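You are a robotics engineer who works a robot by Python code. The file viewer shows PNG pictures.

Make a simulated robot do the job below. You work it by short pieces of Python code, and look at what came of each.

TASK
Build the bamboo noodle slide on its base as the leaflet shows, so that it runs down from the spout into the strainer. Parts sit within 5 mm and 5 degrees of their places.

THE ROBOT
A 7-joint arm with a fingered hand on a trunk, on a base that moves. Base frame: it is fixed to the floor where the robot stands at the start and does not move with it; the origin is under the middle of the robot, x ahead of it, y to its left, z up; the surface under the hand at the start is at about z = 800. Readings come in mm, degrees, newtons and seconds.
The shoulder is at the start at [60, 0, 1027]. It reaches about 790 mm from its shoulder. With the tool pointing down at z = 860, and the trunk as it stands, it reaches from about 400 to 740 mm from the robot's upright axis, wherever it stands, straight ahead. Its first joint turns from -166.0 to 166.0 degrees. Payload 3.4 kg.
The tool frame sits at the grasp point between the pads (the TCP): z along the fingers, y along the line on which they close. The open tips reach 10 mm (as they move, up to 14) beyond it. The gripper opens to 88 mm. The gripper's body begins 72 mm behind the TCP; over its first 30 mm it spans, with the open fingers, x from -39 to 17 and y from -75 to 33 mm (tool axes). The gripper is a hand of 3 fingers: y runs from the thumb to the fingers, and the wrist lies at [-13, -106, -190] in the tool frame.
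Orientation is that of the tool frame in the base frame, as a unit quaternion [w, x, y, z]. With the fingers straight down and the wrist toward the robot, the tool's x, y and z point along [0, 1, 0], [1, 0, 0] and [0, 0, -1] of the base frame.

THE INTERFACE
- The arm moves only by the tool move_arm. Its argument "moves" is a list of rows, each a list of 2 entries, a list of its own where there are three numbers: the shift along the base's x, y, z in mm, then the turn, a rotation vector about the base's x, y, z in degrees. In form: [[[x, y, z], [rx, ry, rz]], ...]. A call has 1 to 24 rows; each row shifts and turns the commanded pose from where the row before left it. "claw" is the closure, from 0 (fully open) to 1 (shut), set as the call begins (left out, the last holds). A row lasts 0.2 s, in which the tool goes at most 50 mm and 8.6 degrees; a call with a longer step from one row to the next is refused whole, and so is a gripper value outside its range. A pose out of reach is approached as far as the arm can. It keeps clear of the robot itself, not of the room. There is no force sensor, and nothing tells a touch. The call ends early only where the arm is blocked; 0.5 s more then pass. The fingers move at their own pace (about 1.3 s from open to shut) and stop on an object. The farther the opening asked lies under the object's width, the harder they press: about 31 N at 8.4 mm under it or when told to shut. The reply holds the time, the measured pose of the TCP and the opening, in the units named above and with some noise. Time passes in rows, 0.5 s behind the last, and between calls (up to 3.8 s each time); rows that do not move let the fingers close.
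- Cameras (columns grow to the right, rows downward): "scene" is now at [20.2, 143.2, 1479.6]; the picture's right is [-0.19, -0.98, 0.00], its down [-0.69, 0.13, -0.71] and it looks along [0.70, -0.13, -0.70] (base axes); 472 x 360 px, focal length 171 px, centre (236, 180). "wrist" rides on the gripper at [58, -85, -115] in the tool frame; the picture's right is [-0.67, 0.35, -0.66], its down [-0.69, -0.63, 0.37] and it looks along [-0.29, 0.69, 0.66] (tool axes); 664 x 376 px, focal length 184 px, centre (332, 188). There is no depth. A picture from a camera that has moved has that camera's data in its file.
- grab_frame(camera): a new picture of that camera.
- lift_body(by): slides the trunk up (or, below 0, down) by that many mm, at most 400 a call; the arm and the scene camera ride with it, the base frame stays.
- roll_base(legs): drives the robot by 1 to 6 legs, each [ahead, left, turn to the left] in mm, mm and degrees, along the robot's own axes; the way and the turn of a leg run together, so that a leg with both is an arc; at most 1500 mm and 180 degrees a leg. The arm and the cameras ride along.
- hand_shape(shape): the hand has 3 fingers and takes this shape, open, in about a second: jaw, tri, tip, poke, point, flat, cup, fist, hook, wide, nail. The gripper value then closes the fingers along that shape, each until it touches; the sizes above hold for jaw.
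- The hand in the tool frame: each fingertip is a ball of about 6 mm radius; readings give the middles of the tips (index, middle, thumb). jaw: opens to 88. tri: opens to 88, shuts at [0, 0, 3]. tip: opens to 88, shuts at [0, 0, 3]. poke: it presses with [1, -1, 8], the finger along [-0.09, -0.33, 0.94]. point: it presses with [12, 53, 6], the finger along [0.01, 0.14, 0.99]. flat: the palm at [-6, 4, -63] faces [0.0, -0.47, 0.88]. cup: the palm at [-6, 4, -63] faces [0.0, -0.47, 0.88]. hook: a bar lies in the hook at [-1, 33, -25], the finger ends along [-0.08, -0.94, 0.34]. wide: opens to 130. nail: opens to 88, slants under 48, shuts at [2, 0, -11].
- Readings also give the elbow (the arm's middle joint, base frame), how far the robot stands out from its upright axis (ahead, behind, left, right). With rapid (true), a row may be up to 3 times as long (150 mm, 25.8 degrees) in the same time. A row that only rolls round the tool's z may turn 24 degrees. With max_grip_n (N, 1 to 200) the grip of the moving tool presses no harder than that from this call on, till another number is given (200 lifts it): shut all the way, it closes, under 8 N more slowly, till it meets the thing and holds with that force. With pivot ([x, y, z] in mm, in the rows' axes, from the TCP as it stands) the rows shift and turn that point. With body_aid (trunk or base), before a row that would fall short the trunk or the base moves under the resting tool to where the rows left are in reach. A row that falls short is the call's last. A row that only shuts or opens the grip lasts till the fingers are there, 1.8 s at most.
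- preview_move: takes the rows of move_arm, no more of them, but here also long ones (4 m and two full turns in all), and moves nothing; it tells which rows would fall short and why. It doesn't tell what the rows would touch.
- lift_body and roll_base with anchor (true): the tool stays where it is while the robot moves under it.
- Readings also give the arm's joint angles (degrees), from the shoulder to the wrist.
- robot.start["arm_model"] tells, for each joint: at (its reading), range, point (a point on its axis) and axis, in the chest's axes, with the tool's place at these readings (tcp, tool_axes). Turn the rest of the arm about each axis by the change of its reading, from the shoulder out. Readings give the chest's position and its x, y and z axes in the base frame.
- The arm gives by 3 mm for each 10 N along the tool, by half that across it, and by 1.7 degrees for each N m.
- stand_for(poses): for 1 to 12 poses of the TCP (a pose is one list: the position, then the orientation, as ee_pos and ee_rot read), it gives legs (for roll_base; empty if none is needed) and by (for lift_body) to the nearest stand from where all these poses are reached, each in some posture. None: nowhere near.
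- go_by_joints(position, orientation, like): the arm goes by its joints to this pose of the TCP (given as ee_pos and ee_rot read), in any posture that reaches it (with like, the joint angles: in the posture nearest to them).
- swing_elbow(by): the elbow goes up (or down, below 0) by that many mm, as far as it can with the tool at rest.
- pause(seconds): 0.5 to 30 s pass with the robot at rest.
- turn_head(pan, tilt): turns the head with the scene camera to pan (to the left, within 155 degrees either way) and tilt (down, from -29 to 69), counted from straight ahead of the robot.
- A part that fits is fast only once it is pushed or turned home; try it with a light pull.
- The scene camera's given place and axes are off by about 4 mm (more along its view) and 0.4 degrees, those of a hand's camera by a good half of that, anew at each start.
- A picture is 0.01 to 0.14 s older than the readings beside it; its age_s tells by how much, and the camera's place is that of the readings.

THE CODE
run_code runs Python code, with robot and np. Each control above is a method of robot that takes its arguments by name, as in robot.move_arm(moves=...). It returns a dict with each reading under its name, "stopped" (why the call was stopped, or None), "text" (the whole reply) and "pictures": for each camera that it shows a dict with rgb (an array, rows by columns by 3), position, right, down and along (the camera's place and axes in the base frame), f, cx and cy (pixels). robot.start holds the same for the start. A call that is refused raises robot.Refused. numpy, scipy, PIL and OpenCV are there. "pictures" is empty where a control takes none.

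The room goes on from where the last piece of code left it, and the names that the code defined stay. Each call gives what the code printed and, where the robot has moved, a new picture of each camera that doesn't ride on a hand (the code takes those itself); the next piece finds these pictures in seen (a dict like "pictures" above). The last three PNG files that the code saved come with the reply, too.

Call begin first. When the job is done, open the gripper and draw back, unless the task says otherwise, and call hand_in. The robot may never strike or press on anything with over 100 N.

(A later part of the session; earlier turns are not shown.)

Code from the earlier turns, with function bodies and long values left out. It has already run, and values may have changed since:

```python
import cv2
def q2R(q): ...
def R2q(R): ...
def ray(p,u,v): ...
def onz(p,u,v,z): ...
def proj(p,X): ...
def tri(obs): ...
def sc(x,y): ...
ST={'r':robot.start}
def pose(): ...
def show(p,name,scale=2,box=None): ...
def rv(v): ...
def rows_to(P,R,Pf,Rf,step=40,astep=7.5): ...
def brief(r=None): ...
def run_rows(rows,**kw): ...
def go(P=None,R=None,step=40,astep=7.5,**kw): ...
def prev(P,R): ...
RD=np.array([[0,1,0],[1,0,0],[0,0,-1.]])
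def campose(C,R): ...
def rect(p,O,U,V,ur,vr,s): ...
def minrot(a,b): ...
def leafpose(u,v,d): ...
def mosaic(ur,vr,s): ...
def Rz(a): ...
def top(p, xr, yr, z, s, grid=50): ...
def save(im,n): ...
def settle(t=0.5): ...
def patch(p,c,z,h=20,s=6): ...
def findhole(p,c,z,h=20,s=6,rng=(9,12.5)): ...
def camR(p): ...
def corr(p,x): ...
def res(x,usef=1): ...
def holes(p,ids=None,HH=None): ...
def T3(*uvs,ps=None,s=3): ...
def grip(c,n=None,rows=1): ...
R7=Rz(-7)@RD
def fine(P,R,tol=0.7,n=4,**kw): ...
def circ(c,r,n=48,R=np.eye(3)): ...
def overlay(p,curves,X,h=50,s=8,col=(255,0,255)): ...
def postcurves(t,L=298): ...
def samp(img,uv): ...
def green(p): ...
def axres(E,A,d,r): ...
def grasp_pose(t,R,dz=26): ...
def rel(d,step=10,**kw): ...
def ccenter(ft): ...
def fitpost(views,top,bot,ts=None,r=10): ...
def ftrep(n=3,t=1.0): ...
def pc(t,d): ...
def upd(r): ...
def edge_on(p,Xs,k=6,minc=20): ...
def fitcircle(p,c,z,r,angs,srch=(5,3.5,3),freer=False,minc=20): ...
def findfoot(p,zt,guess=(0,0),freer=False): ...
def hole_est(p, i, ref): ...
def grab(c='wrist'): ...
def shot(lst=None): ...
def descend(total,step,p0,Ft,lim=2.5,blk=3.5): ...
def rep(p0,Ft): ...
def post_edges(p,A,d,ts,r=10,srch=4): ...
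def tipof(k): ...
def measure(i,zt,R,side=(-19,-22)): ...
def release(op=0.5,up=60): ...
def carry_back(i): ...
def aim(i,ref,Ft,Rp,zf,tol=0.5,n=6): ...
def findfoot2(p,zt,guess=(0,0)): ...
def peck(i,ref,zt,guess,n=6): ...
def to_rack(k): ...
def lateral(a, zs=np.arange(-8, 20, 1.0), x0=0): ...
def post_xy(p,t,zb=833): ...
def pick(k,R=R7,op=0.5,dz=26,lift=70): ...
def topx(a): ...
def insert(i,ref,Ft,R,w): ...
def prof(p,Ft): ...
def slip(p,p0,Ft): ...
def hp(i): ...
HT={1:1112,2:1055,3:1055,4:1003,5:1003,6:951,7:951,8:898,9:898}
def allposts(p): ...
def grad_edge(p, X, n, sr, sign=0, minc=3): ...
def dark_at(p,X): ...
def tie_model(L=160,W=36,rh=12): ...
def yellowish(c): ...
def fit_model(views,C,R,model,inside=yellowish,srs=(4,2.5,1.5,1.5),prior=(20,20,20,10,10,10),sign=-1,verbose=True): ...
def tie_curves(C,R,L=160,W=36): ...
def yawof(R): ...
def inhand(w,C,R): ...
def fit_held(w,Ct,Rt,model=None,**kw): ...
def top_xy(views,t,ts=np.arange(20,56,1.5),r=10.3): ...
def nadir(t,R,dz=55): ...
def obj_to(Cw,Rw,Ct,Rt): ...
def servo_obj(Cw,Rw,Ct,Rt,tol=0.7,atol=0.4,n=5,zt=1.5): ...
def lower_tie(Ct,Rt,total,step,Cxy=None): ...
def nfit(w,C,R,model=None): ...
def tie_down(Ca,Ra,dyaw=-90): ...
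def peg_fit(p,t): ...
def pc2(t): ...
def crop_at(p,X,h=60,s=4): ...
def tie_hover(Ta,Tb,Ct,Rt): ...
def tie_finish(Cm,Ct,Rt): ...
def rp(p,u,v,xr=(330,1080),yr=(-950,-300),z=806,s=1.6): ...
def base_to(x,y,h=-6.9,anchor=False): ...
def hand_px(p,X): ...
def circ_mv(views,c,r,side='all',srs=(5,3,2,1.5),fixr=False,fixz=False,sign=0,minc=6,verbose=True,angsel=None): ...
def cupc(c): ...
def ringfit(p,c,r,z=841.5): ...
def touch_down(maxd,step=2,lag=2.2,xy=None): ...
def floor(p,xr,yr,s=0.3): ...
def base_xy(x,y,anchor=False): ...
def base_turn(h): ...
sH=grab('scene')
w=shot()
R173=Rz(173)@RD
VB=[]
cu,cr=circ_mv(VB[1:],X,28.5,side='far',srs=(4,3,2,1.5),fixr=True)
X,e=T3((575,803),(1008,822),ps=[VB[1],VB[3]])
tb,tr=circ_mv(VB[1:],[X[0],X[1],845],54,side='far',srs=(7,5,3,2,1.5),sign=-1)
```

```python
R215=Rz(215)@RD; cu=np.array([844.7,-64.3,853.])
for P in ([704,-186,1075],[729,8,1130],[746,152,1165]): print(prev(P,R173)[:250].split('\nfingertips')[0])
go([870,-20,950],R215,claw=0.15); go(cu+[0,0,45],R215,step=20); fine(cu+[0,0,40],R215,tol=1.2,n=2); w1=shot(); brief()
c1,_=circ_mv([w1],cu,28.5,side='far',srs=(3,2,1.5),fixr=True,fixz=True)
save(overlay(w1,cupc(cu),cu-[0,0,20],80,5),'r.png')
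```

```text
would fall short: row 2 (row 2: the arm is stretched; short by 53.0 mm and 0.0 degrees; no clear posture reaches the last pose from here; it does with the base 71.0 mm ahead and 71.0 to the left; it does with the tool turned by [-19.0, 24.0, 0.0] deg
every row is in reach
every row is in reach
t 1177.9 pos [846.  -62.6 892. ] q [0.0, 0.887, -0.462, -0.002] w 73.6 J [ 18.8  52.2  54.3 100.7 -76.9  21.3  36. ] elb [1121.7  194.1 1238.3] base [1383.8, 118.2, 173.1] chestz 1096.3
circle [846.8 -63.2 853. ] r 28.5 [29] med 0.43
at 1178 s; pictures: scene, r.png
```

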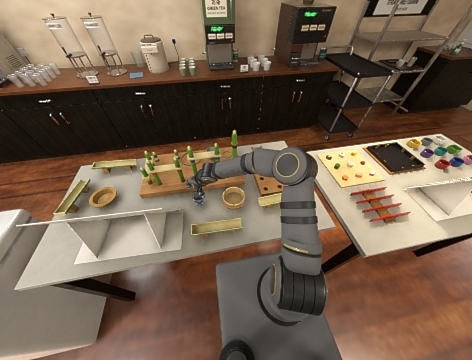

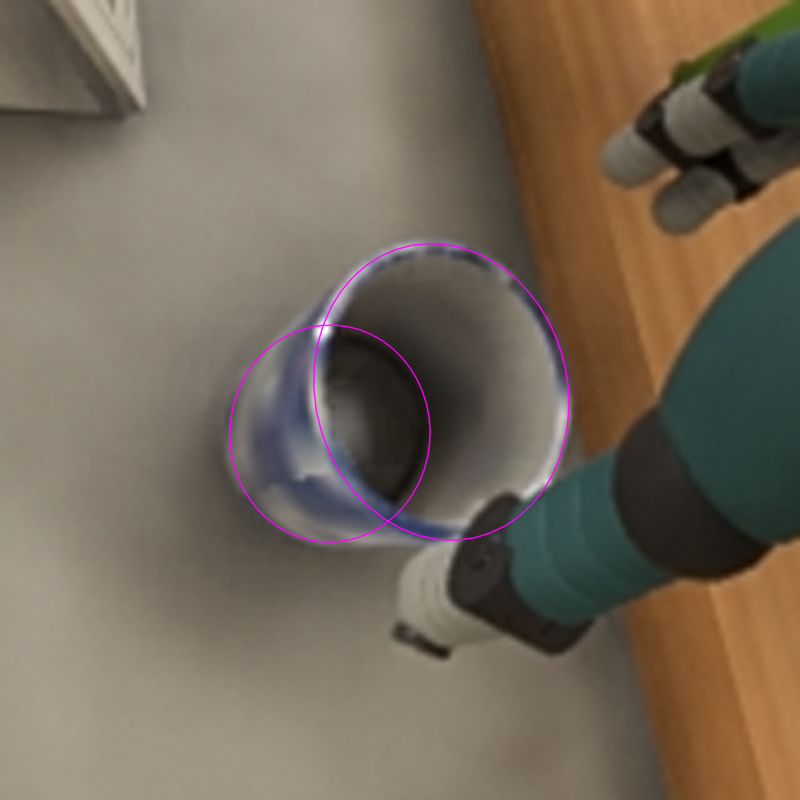

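```python
cu=np.array([845.6,-63.8,853.])
go(cu+[0,0,-11],R215,step=8); print(fine(cu+[0,0,-11],R215,tol=1.0,n=4)); w2=shot()
grip(0.32); grip(0.465,rows=2); r=settle(); print(r['grip_width'],r['fingertips']); w3=shot()
rel([0,0,15],4); settle(2); w4=shot(); print(ST['r']['grip_width'],ST['r']['fingertips'])
Cb_t=w3['R'].T@(np.r_[cu[:2],802]-w3['P']); print(Cb_t)
save(np.hstack([overlay(w2,cupc(cu),cu-[0,0,20],80,3),overlay(w3,cupc(cu),cu-[0,0,20],80,3),overlay(w4,cupc(cu+w4['P']-w3['P']),cu-[0,0,5],80,3)]),'r.png')
```

```text
go err [ 0.1 -3.1  0.1] 0.6
[-0.2  0.1 -0.7]
48.4 [[8.0, 29.4, 4.3], [-7.5, 28.6, 2.5], [0.8, -32.9, 3.4]]
49.1 [[6.8, 29.0, 3.6], [-7.1, 29.2, 3.3], [0.7, -32.3, 3.5]]
[-0.2 -0.4 40. ]
at 1191 s; pictures: scene, r.png
```

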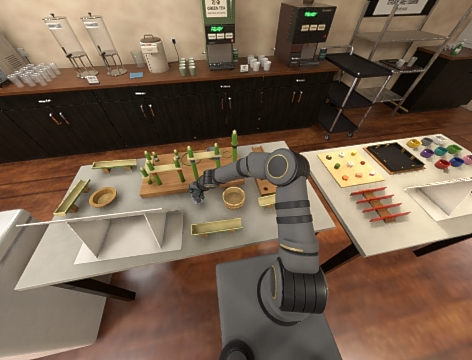

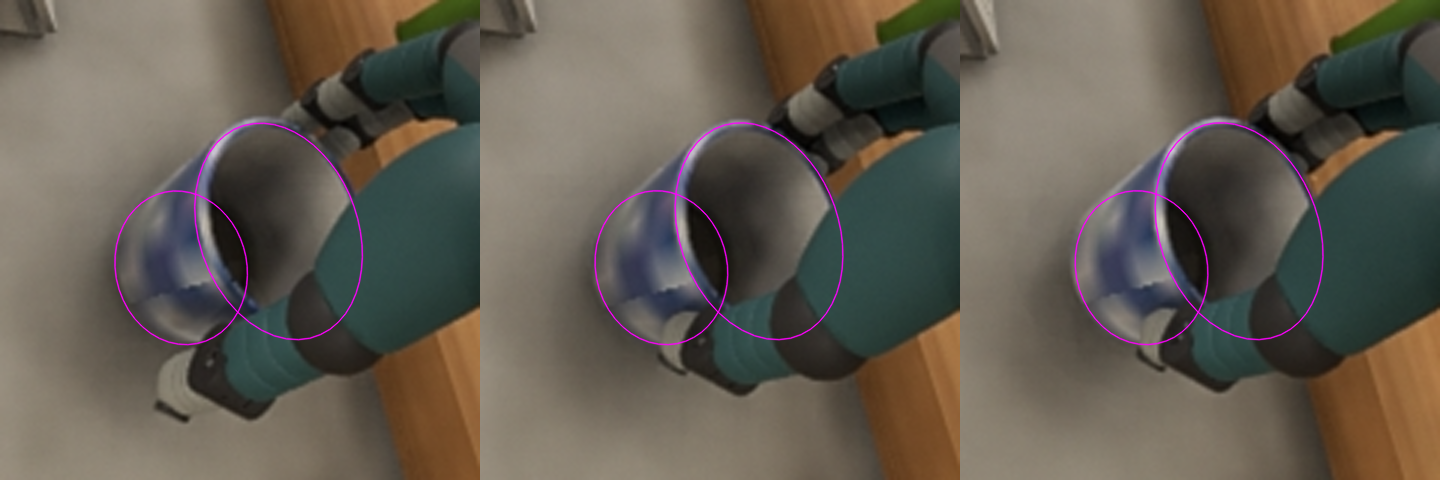

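```python
go([870,-40,950],R215,step=15); go([885,200,950],R173,step=25,astep=5); go([800,420,940],R173,step=25)
w=shot(); save(top(w,(700,1000),(220,520),833,3),'a.png'); brief()
```

```text
t 1199.1 pos [800.8 421.6 941.2] q [0.001, -0.662, 0.75, 0.0] w 49.0 J [ 59.8  65.9  61.6  66.9 -52.7  39.4  -5.1] elb [1201.3  339.2 1186.4] base [1383.8, 118.2, 173.1] chestz 1094.8
at 1199 s; pictures: scene, a.png
```

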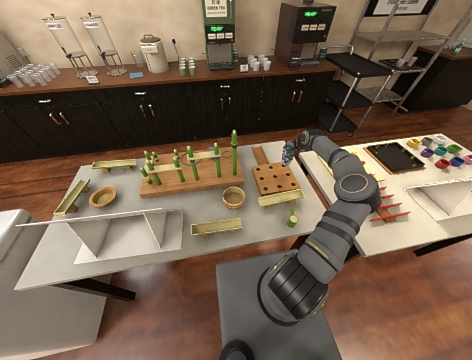

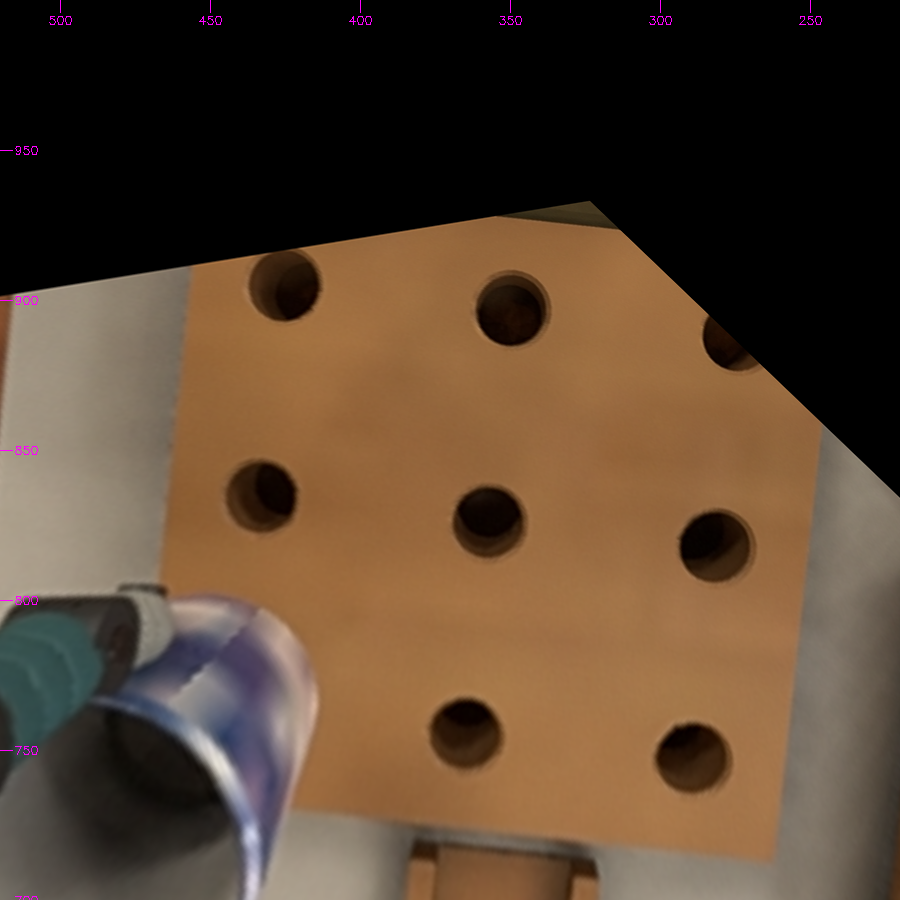

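```python
go([798,420,900],R173,step=12); go([798,420,882],R173,step=4); fine(np.array([798,420,881.]),R173,tol=1.5,n=2)
touch_down(8,lag=1.6); rel([0,0,0.5]); grip(0.35); grip(0.15); w1=shot(); rel([0,0,70],12); w2=shot()
go([880,250,980],R173); 
r=upd(robot.hand_shape(shape='wide')); r=grip(0.0,rows=2); print(r['grip_width'],r['fingertips'])
for c_ in(0.1,0.2,0.0):
    r=grip(c_,rows=3); print(c_,r['grip_width'],r['fingertips'])
save(np.hstack([crop_at(w,[798,420,860],80,4) for w in(w1,w2)]),'r.png')
```

```text
cmd 2 [796.6, 419.4, 878.6] lag -0.1
cmd 4 [796.3, 421.7, 877.7] lag 1.0
cmd 6 [796.7, 420.2, 877.4] lag 2.7
go err [ 1.5 -1.9 -2. ] 0.1
129.9 [[4.9, 70.3, -12.9], [-9.2, 70.7, -10.5], [0.6, -70.8, -13.3]]
0.1 118.7 [[5.0, 62.9, -7.6], [-9.5, 65.0, -5.6], [1.1, -64.2, -6.6]]
0.2 103.6 [[5.8, 57.0, -1.6], [-8.6, 57.7, -0.5], [-0.5, -57.1, -3.3]]
0.0 128.9 [[6.0, 70.3, -11.5], [-9.1, 71.1, -10.6], [-0.5, -70.0, -12.5]]
at 1222 s; pictures: scene, r.png
```

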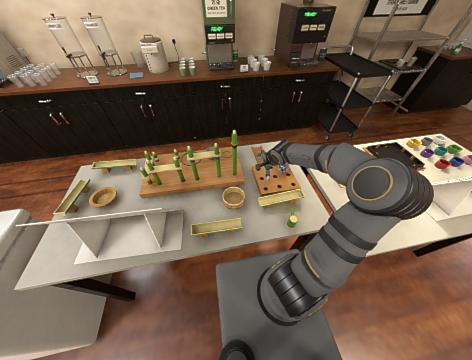

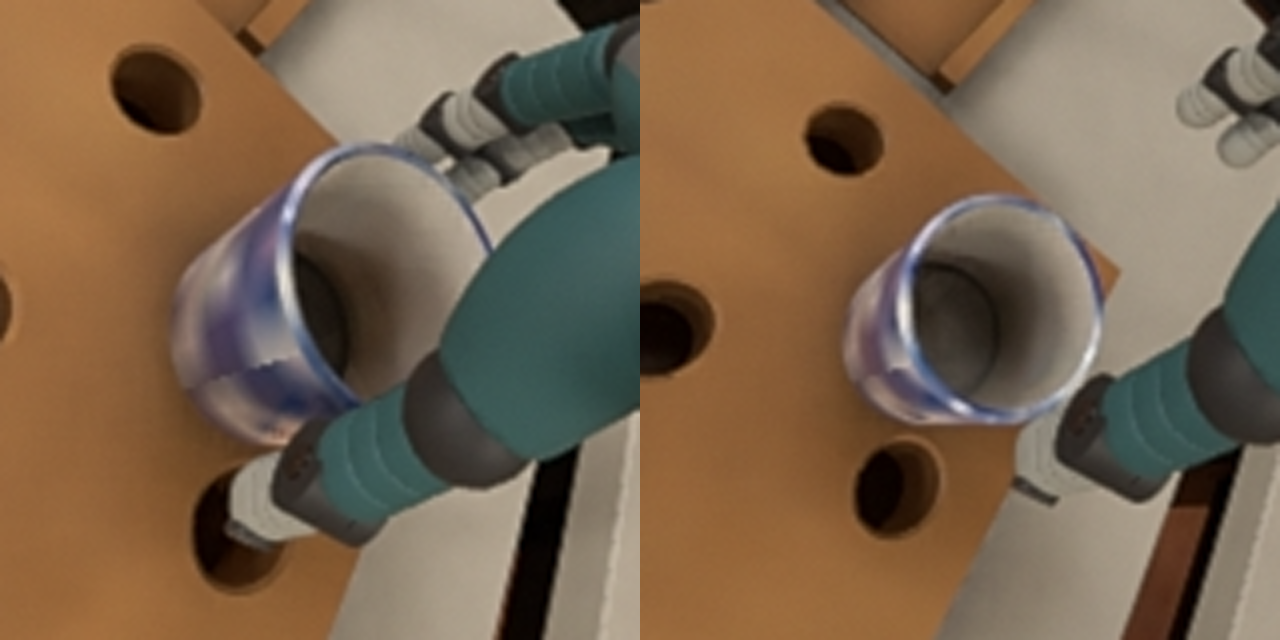

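```python
bx,by,bh=ST['r']['robot x, y, heading']
Pv=np.r_[np.array([bx,by])+Rz(bh)[:2,:2]@[290,190],1400]; Rv=Rz(bh+85)@RD
go([950,150,1200],Rz(190)@RD); go([1050,50,1330],Rz(220)@RD); go(Pv,Rv); brief()
upd(robot.turn_head(pan=5,tilt=25))
ims=[]
def side(p,P,R):
    im=rect(p,P,-R[:,1],-R[:,2],(-100,100),(-30,110),2.5).copy()
    for y in range(-80,81,20): cv2.line(im,(int((100-y)*2.5),int(110*2.5)-4),(int((100-y)*2.5),int(110*2.5)+4),(255,0,255),1)
    return im
for c_ in (0.0,0.1,0.2):
    r=grip(c_,rows=3); print(c_,r['grip_width'],r['fingertips']); p=grab('scene'); ims.append(side(p,*pose()))
upd(robot.hand_shape(shape='jaw')); im2=[]
for c_ in (0.0,0.42,0.93):
    r=grip(c_,rows=3); p=grab('scene'); im2.append(side(p,*pose()))
save(np.vstack([np.hstack(ims),np.hstack(im2)]),'r.png')
```

```text
t 1227.8 pos [1070.5  -34.9 1400.1] q [0.0, 0.995, -0.105, 0.004] w 128.9 J [ 39.3  23.2 108.7  44.7  -9.4 107.  -26.8] elb [1238.3  171.8 1337. ] base [1383.8, 118.2, 173.1] chestz 1095.7
0.0 128.9 [[6.0, 70.3, -11.5], [-9.1, 71.1, -10.6], [-0.5, -70.0, -12.5]]
0.1 119.7 [[5.8, 63.7, -7.1], [-8.6, 63.8, -5.9], [0.3, -65.1, -7.9]]
0.2 103.9 [[5.7, 58.8, -2.9], [-8.8, 58.1, -0.7], [-0.1, -58.1, -3.2]]
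at 1238 s; pictures: scene, r.png
```

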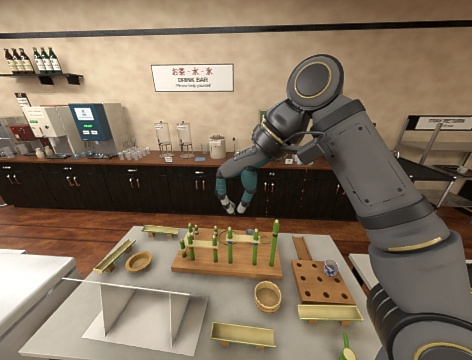

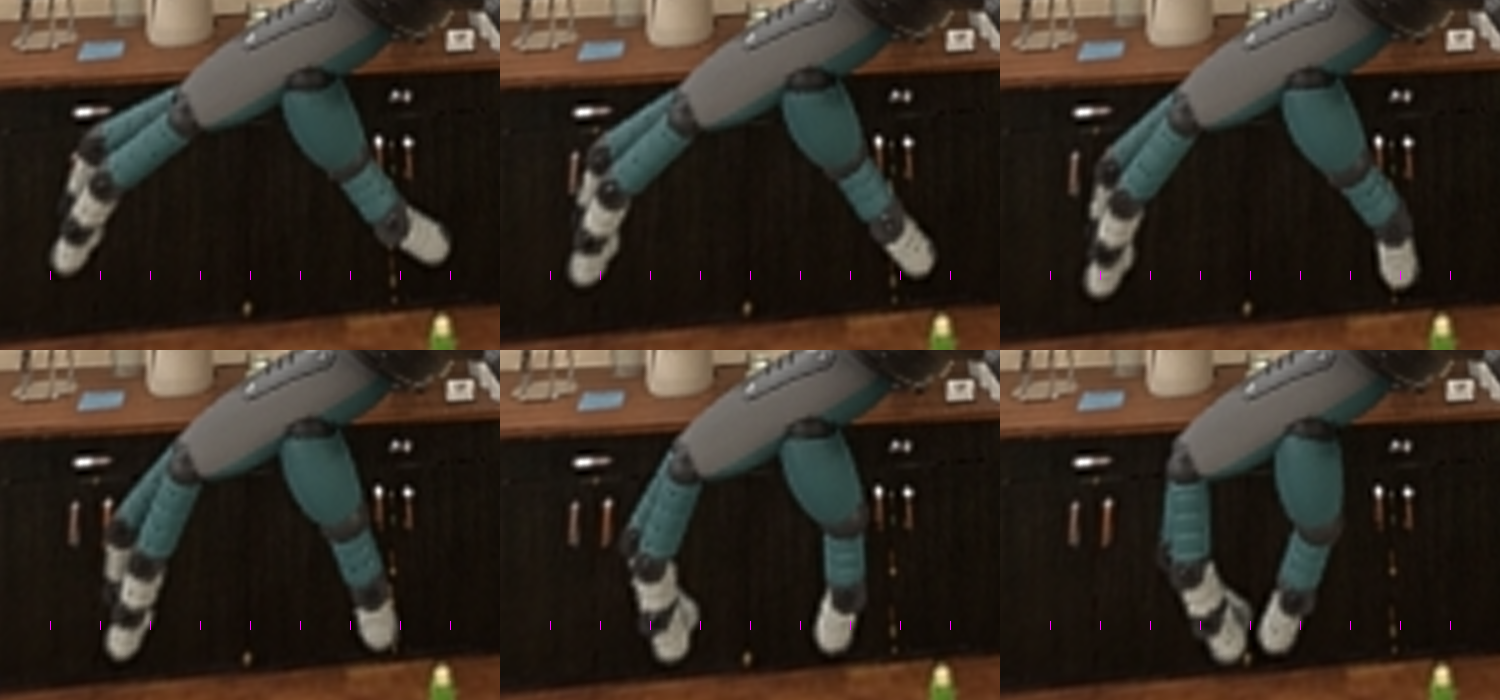

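```python
upd(robot.hand_shape(shape='wide')); grip(0.0)
upd(robot.turn_head(pan=-10,tilt=50))
go([1020,60,1300],Rz(215)@RD); go([900,105,1100],R173); go([850,150,1000],R173); a1=shot()
tb,tr=circ_mv([a1],[889.3,104.8,847],54.6,side='far',srs=(5,3,2,1.5),sign=-1,fixr=True,fixz=True)
Pg=np.r_[tb[:2],847-6-3]-R173@np.array([-1,0,0])
go(Pg+[0,0,45],R173,step=20); fine(Pg+[0,0,40],R173,tol=1.5,n=2); go(Pg,R173,step=6); print(fine(Pg,R173,tol=1.0,n=4)); w2=shot()
def tubc(c): return [circ(c,54.6),circ(c-[0,0,45],54.6)]
save(overlay(w2,tubc(tb),tb-[0,0,10],130,4),'r.png')
```

```text
circle [889.9 105.3 847. ] r 54.6 [72] med 0.31
[-0.3 -0.4 -0.1]
at 1256 s; pictures: scene, r.png
```

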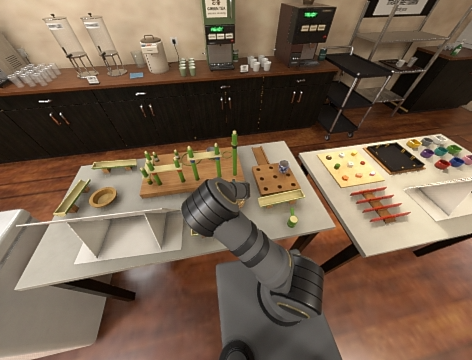

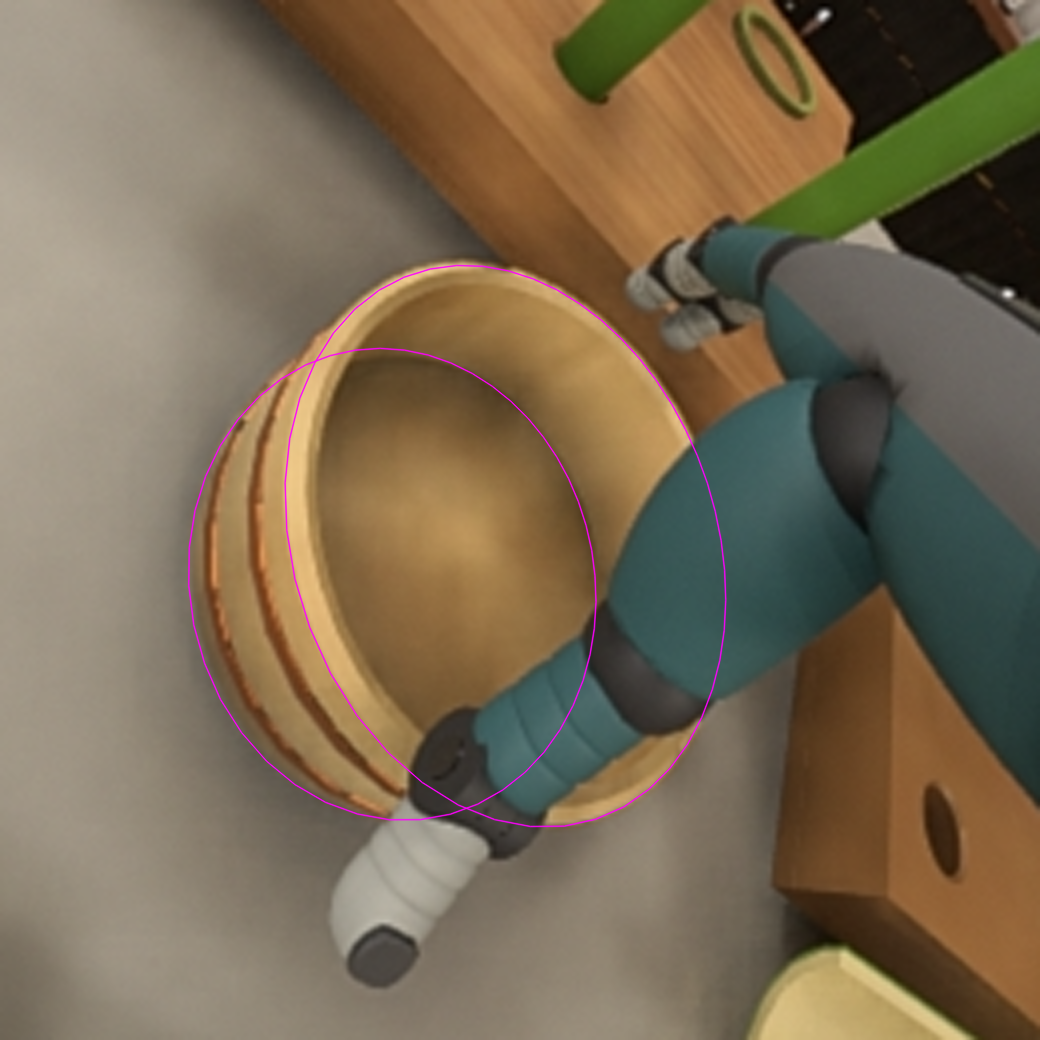

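```python
grip(0.08); r=grip(0.185,rows=3); r=settle(); print(r['grip_width'],r['fingertips'],r['ee_pos']); w3=shot()
rel([0,0,12],3); w4=shot(); print(ST['r']['grip_width'],ST['r']['fingertips'],w4['P'])
settle(4); w5=shot(); print(ST['r']['grip_width'],ST['r']['fingertips'])
save(np.hstack([overlay(w,tubc(tb+w['P']-w3['P']),w['P'],110,2.4) for w in(w3,w4,w5)]),'r.png')
```

```text
106.6 [[5.3, 58.2, -2.9], [-8.9, 57.5, -1.5], [0.1, -61.2, -4.8]] [890.1, 104.0, 838.0]
105.9 [[4.2, 57.6, -2.5], [-9.4, 58.6, -2.2], [-0.2, -59.0, -4.3]] [889.3 105.4 849.9]
105.9 [[4.2, 57.6, -2.5], [-9.4, 58.6, -2.2], [-0.2, -59.0, -4.3]]
at 1267 s; pictures: scene, r.png
```

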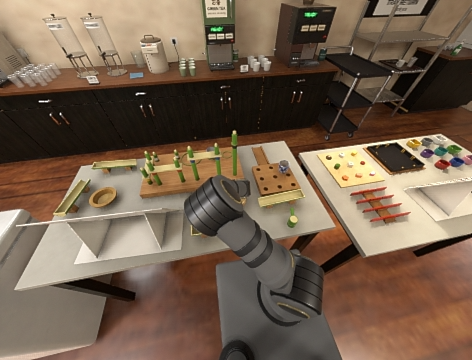

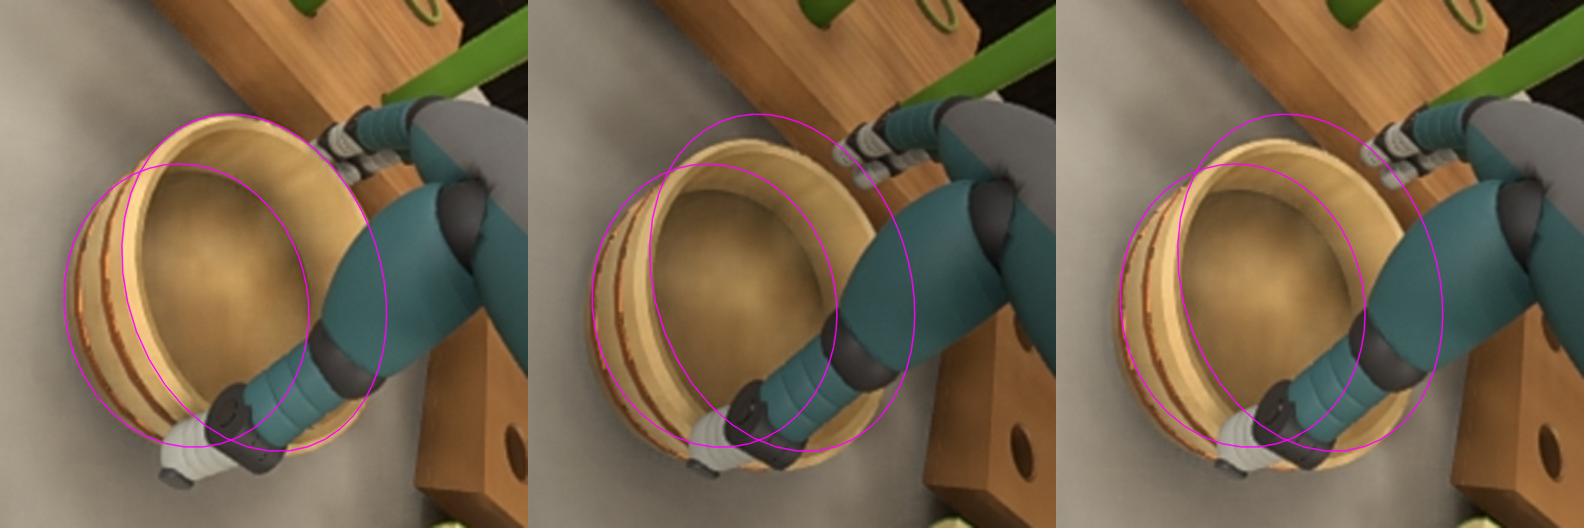

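```python
grip(0.0); rel([0,0,70],15); upd(robot.hand_shape(shape='tri')); grip(0.68)
go([850,150,1000],R173); a1=shot()
tb,tr=circ_mv([a1],[889.3,104.8,847],54.6,side='far',srs=(5,3,2,1.5),sign=-1,fixr=True,fixz=True)
Pg=np.r_[tb[:2],840]+R173@np.array([0,52,0])
go(Pg+[0,0,45],R173,step=20); fine(Pg+[0,0,30],R173,tol=1.5,n=2); go(Pg,R173,step=6); print(fine(Pg,R173,tol=1.0,n=4)); w2=shot()
r=grip(0.88); r=grip(1.0,n=18,rows=3); r=settle(); print(r['grip_width'],r['fingertips'],r['ee_pos']); w3=shot()
rel([0,0,15],3); w4=shot(); print(ST['r']['grip_width'],ST['r']['fingertips'],w4['P'])
settle(4); w5=shot(); print(ST['r']['grip_width'],ST['r']['fingertips'])
save(np.hstack([overlay(w,tubc(tb+w['P']-w3['P']),tb+w['P']-w3['P']-[0,0,15],120,2.2) for w in(w3,w4,w5)]),'r.png')
```

```text
circle [894.6 108.2 847. ] r 54.6 [72] med 0.34
[1.  0.7 0.4]
5.2 [[7.0, 6.1, 2.3], [-8.0, 4.7, 2.2], [0.7, -5.9, 0.4]] [843.1, 113.7, 841.2]
5.2 [[7.0, 6.1, 2.3], [-8.0, 4.7, 2.2], [0.7, -5.9, 0.4]] [842.8 114.7 855.1]
5.4 [[4.7, 5.9, 2.0], [-8.0, 4.7, 2.2], [0.0, -6.4, 1.4]]
at 1293 s; pictures: scene, r.png
```

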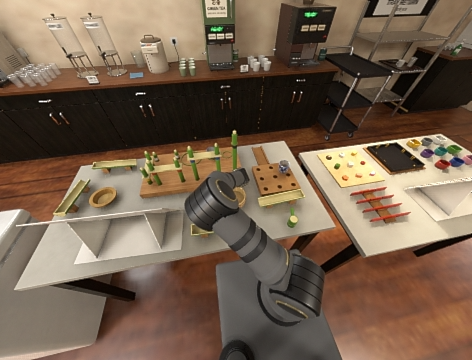

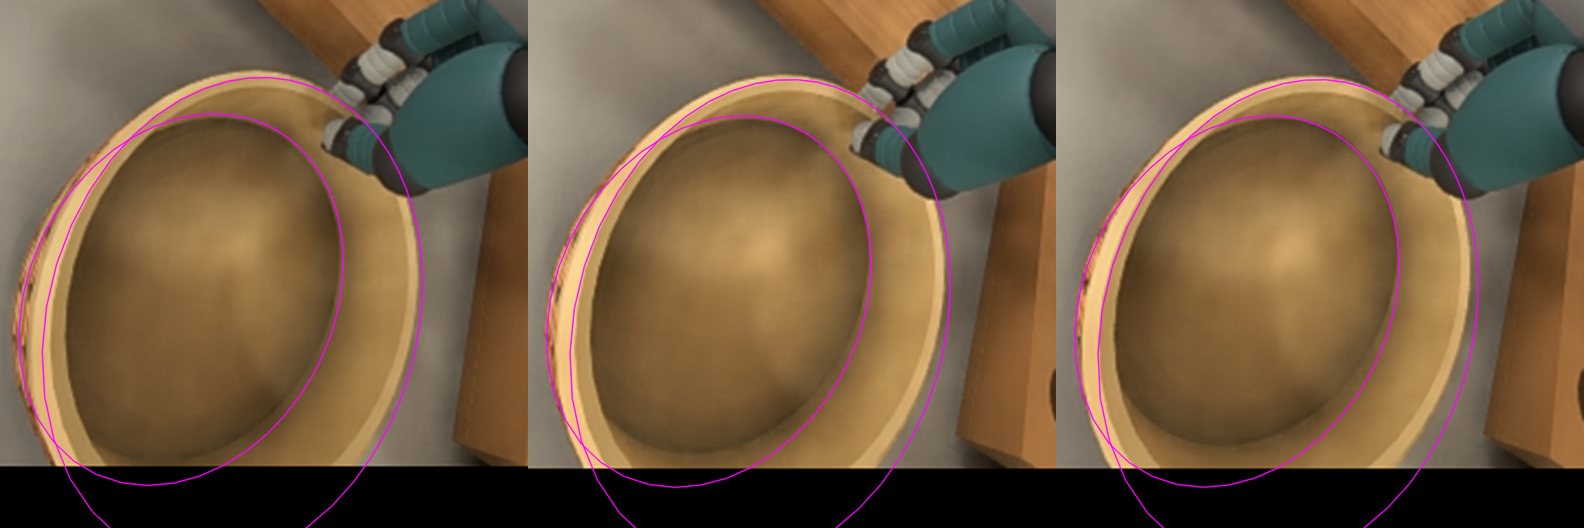

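```python
an=np.radians(np.arange(0,360,4)); Nn=np.stack([np.cos(an),np.sin(an),0*an],1)
def rim_fit(w,C,R,ri=49.8,ro=54.6):
    # inner rim edge on the camera side, outer rim edge on the far side
    v=R.T@(w['position']-C); near=(Nn@np.r_[v[:2],0]-ro)>0
    M=np.r_[Nn[near]*ri,Nn[~near]*ro]; N=np.r_[-Nn[near],Nn[~near]]
    inside=lambda c:(c[...,0]>130)&(c[...,2]<0.72*c[...,0])
    C,R=fit_model([w],C,R,(M,N),inside=inside,srs=(4,3,2,1.5),prior=(20,20,20,20,20,0.01),verbose=False)
    print('rim',w['R'].T@(C-w['P']),'normal(tool) deg',np.degrees(w['R'].T@R[:,2])[:2],'world',C); return C,R
for w in(w2,w3,w4,w5): C,R=rim_fit(w,tb+(w['P']-w3['P'] if w is not w2 else 0),np.eye(3))
for k in range(3):
    settle(3); w=shot(); C,R=rim_fit(w,C,R)
save(overlay(w,[circ(C,54.6,R=R),circ(C,49.8,R=R)],C,130,4),'r.png')
```

```text
rim [ -0.5 -50.2  -6.4] normal(tool) deg [-0.6  0.5] world [893.5 107.8 846.7]
rim [  1.4 -50.7  -6.2] normal(tool) deg [-0.7  0. ] world [893.6 105.9 846.6]
rim [  1.1 -50.9  -4. ] normal(tool) deg [-0.2 -2.5] world [893.1 107.1 859.2]
rim [  1.4 -51.   -2.2] normal(tool) deg [ 0.4 -3.9] world [893.2 106.9 857.3]
rim [ -1.5 -51.4  -1.9] normal(tool) deg [ 1.1 -4.6] world [893.9 109.6 856.9]
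rim [ -1.5 -51.4  -1.9] normal(tool) deg [ 1.  -4.6] world [894.  109.6 857.1]
rim [ -0.7 -51.4  -1.7] normal(tool) deg [ 1.2 -4.4] world [893.9 108.9 856.9]
at 1304 s; pictures: scene, r.png
```

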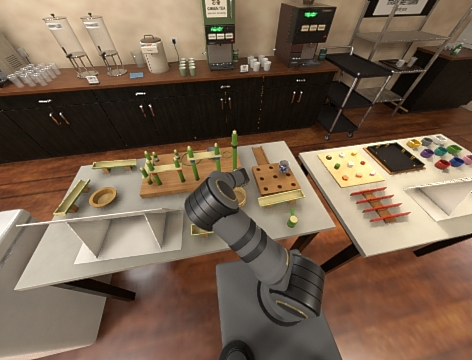

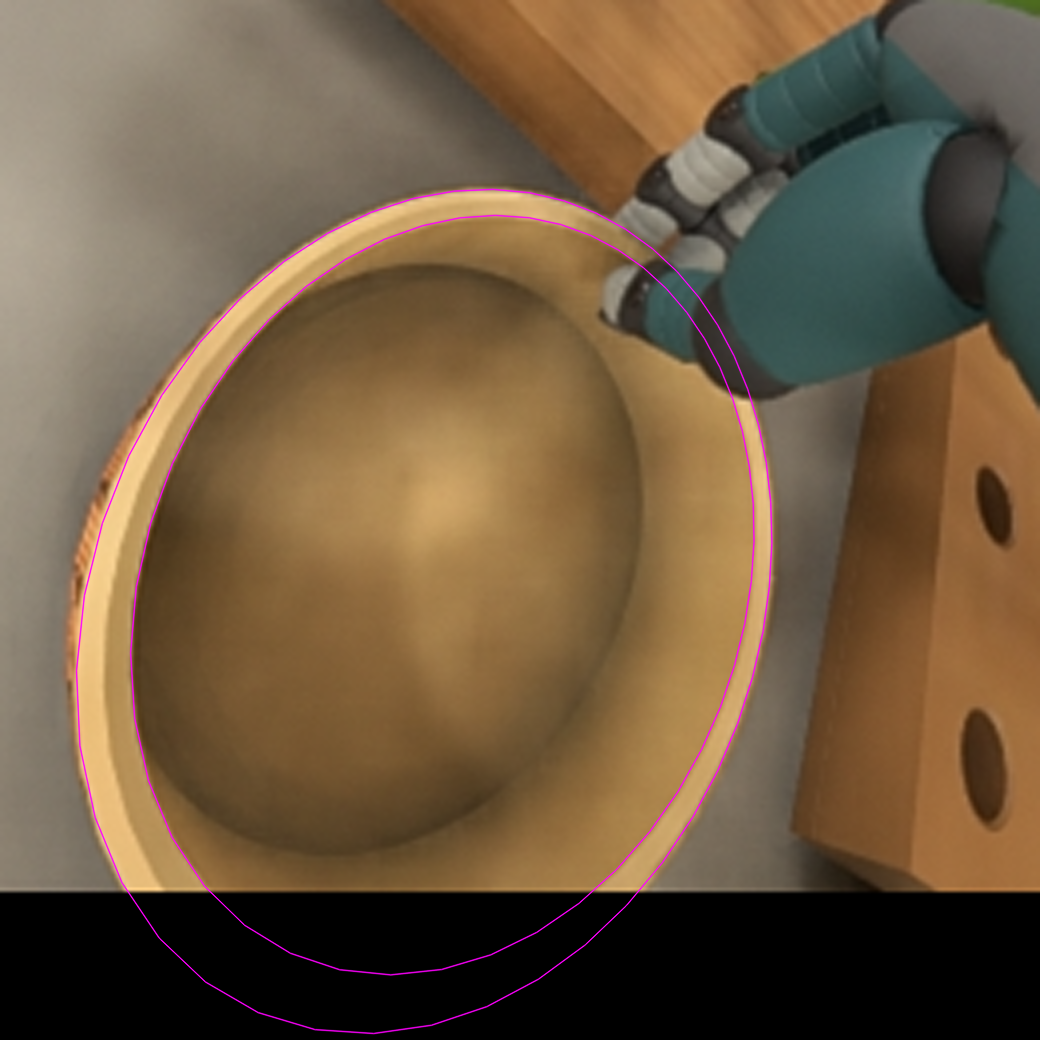

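```python
Ctub,Rtub=inhand(w,C,R)
go([845,114,945],R173,step=12); go([850,300,945],R173,step=20)
Rl_=minrot(R173@Rtub[:,2],np.array([0,0,1.]))@R173
go(np.array([800,308,935.])-Rl_@Ctub,Rl_,step=15); w=shot(); C,R=rim_fit(w,w['P']+w['R']@Ctub,w['R']@Rtub); Ctub,Rtub=inhand(w,C,R); print(np.degrees(R[:2,2]))
Rl_=minrot(R[:,2],np.array([0,0,1.]))@w['R']
go(np.array([800,308,836+45+7.])-Rl_@Ctub,Rl_,step=6); w1=shot(); C,R=rim_fit(w1,w1['P']+w1['R']@Ctub,w1['R']@Rtub)
touch_down(12,lag=2.2); w2=shot(); C,R=rim_fit(w2,w2['P']+w2['R']@Ctub,w2['R']@Rtub); print(np.degrees(R[:2,2]))
save(np.hstack([crop_at(w,C,120,3) for w in(w1,w2)]),'r.png')
```

```text
rim [ -1.4 -51.3  -2.5] normal(tool) deg [ 0.6 -3.4] world [801.3 308.9 936.8]
[-1.3  0.4]
rim [ -1.5 -51.3  -2.2] normal(tool) deg [ 0.8 -4.3] world [800.7 308.5 888.5]
cmd 2 [746.7, 312.4, 881.0] lag 0.6
cmd 4 [747.5, 312.4, 879.4] lag 1.0
cmd 6 [748.1, 313.2, 877.4] lag 1.0
cmd 8 [748.0, 313.1, 876.2] lag 1.8
cmd 10 [747.8, 313.0, 876.1] lag 3.7
rim [ -1.8 -51.2  -4.2] normal(tool) deg [ 0.5 -2.7] world [799.9 308.3 884.3]
[-0.6  0.6]
at 1321 s; pictures: scene, r.png
```

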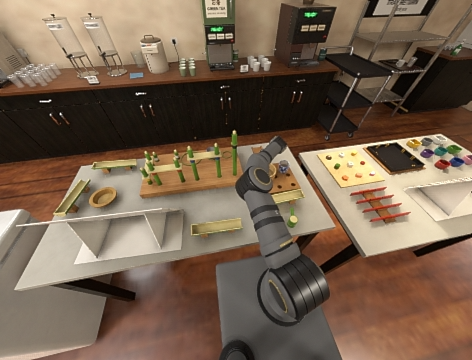

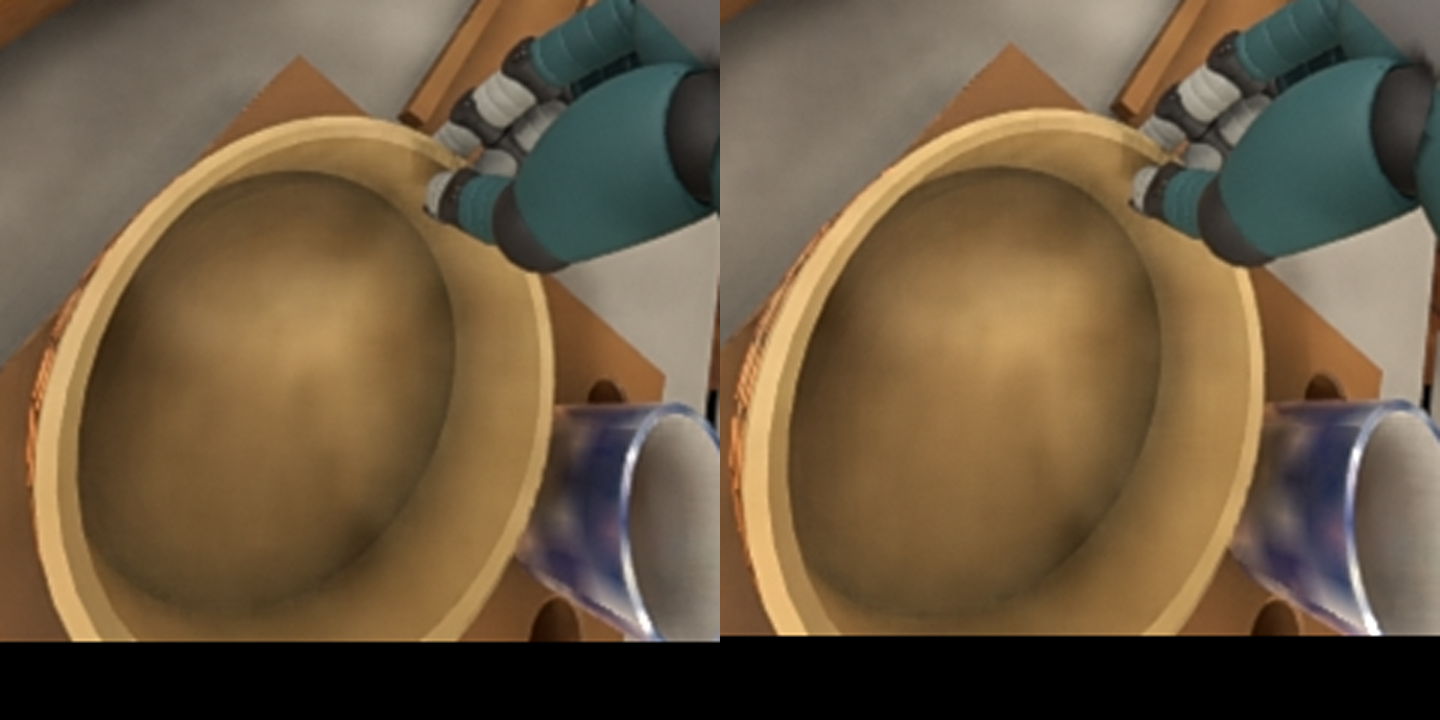

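```python
rel([0,0,2]); grip(0.68,n=200,rows=2); rel([0,0,70],12); w=shot(); save(crop_at(w,C,130,3),'r.png')
go([880,280,1100],R173); go([955,170,1200],R173); brief()
base_xy(1660,100); base_xy(1770,1050); base_xy(1890,2050); base_xy(1600,2300)
base_turn(83); base_turn(-6.9)
base_xy(420,2300); base_xy(320,1550); base_xy(190,600); base_xy(130,250)
if abs(ST['r']['robot x, y, heading'][2]+6.9)>1.2: base_turn(-6.9)
upd(robot.turn_head(pan=-10,tilt=50)); brief()
```

```text
t 1329.3 pos [ 953.6  168.3 1198.9] q [0.001, -0.663, 0.749, 0.001] w 28.4 J [ 97.2 -50.1  52.1 106.2  64.8  78.9 -44.3] elb [1255.8  -48.1 1280.3] base [1383.8, 118.2, 173.1] chestz 1095.4
base [1660.5, 97.8, 172.8] tcp [1231.0, 150.5, 1198.3] [97.2, -50.1, 52.1, 106.3, 64.8, 79.0, -44.3]
base [1768.1, 1049.8, 173.2] tcp [1333.7, 1096.9, 1198.9] [97.3, -50.0, 52.2, 106.3, 64.8, 79.0, -44.3]
base [1892.6, 2021.9, 172.6] tcp [1459.2, 2076.5, 1198.8] [97.3, -50.0, 52.2, 106.3, 64.8, 79.0, -44.3]
base [1600.8, 2301.3, 172.4] tcp [1168.9, 2354.4, 1199.5] [97.3, -50.0, 52.2, 106.2, 64.8, 79.0, -44.3]
base [1601.4, 2299.8, 81.2]
base [1600.2, 2301.7, -5.7]
base [427.8, 2302.3, -6.0] tcp [859.4, 2255.1, 1197.4] [97.3, -50.1, 52.2, 106.3, 64.8, 79.0, -44.3]
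base [322.1, 1541.1, -5.2] tcp [759.7, 1506.8, 1198.9] [97.3, -50.0, 52.2, 106.3, 64.8, 79.0, -44.3]
base [186.5, 621.9, -5.8] tcp [621.4, 576.8, 1199.1] [97.3, -50.0, 52.2, 106.3, 64.8, 79.0, -44.3]
base [129.3, 248.6, -5.8] tcp [564.1, 206.0, 1198.5] [97.3, -50.0, 52.2, 106.3, 64.8, 79.0, -44.3]
t 1371.0 pos [ 564.1  205.5 1198.6] q [0.001, 0.741, 0.671, -0.001] w 28.4 J [ 97.3 -50.1  52.1 106.3  64.8  79.  -44.3] elb [ 258.5  416.7 1281.1] base [129.3, 248.9, -5.8] chestz 1095.2
at 1371 s; pictures: scene, r.png
```

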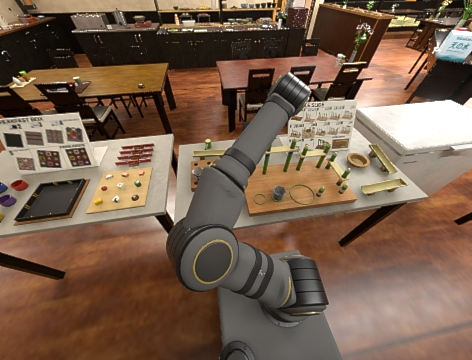

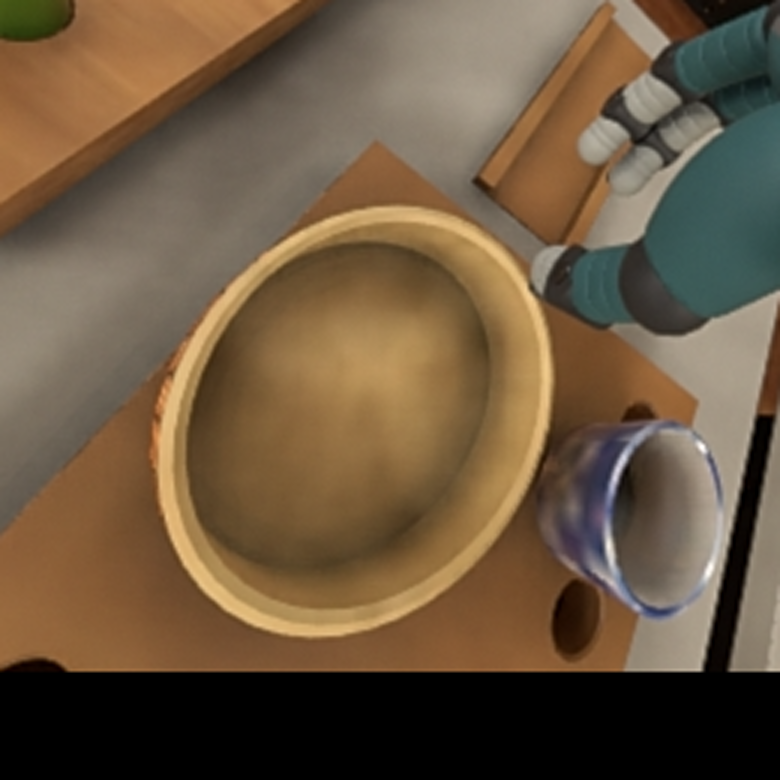

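```python
base_xy(175,255)
go([680,330,1150],R7); go([800,340,990],R7,claw=0.15); a1=shot(); go([796,420,935],R7,step=20); a2=shot(); brief()
cu,cr=circ_mv([a1,a2],[796.5,420.5,889],28.5,side='far',srs=(6,4,3,2,1.5),fixr=True)
save(np.hstack([overlay(v,cupc(cu),cu-[0,0,20],70,5) for v in (a1,a2)]),'r.png')
```

```text
base [175.9, 250.7, -6.0] tcp [608.5, 209.9, 1198.8] [97.3, -50.0, 52.1, 106.3, 64.8, 79.0, -44.3]
go err [ 3.2  1.4 -0.2] 0.2
t 1377.7 pos [794.1 422.  937. ] q [0.002, 0.749, 0.663, 0.005] w 75.7 J [111.5 -70.1 106.1  79.5  71.8  41.5  -7.1] elb [ 378.6  453.1 1174.6] base [175.9, 250.8, -6.0] chestz 1094.5
circle [798.1 416.  889.2] r 28.5 [40, 27] med 0.49
at 1378 s; pictures: scene, r.png
```

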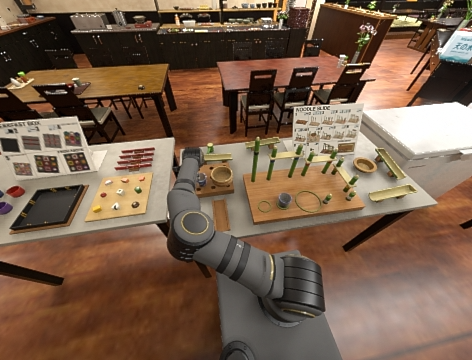

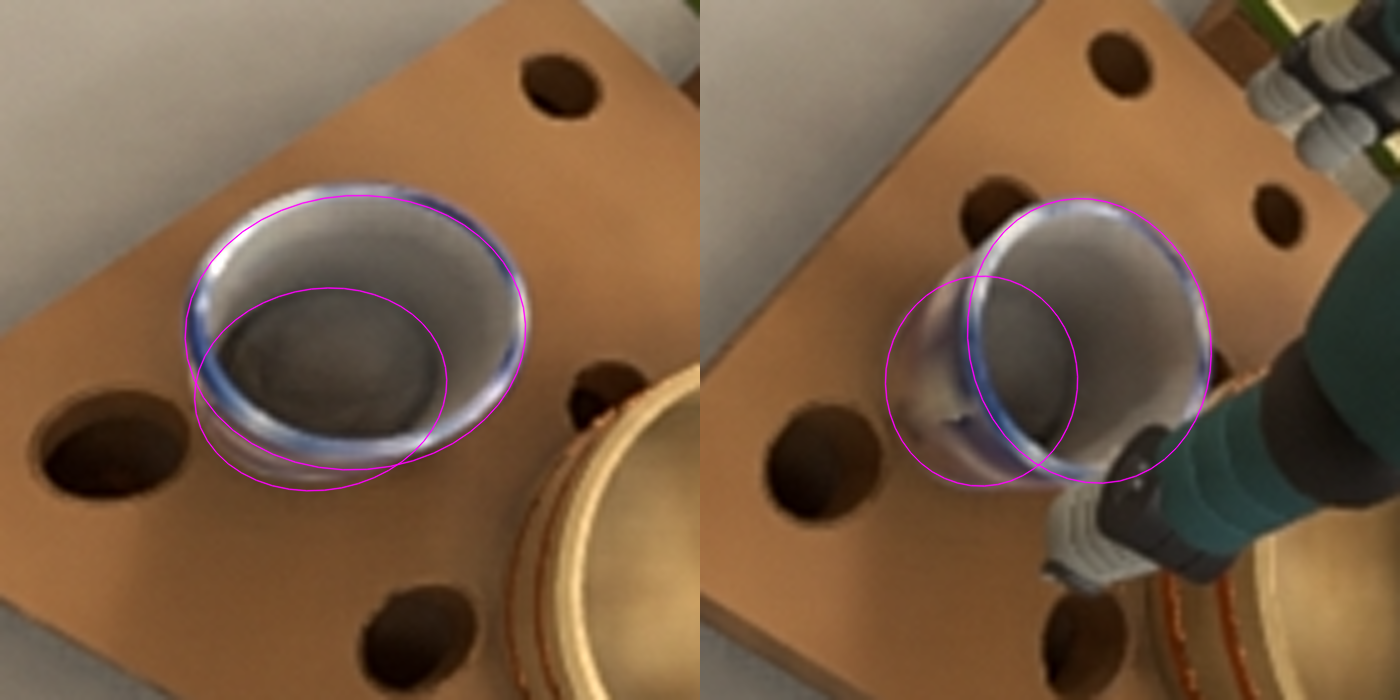

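```python
import inspect
w=grab()
print(pose(), cu)
```

```text
(array([794.1, 422. , 937. ]), array([[ 0.1,  1. ,  0. ],
       [ 1. , -0.1,  0. ],
       [ 0. ,  0. , -1. ]])) [798.1 416.  889.2]
at 1378 s; pictures: none, as the robot has not moved
```

```python
w=shot()
show(w,'a.png',2)
save(overlay(w,cupc(cu),cu-[0,0,20],70,6),'b.png')
brief()
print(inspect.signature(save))
```

```text
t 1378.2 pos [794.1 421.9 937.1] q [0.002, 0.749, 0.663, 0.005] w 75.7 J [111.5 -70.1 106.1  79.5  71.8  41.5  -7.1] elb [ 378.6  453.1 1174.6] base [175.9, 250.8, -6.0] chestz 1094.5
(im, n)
at 1378 s; pictures: scene, a.png, b.png
```

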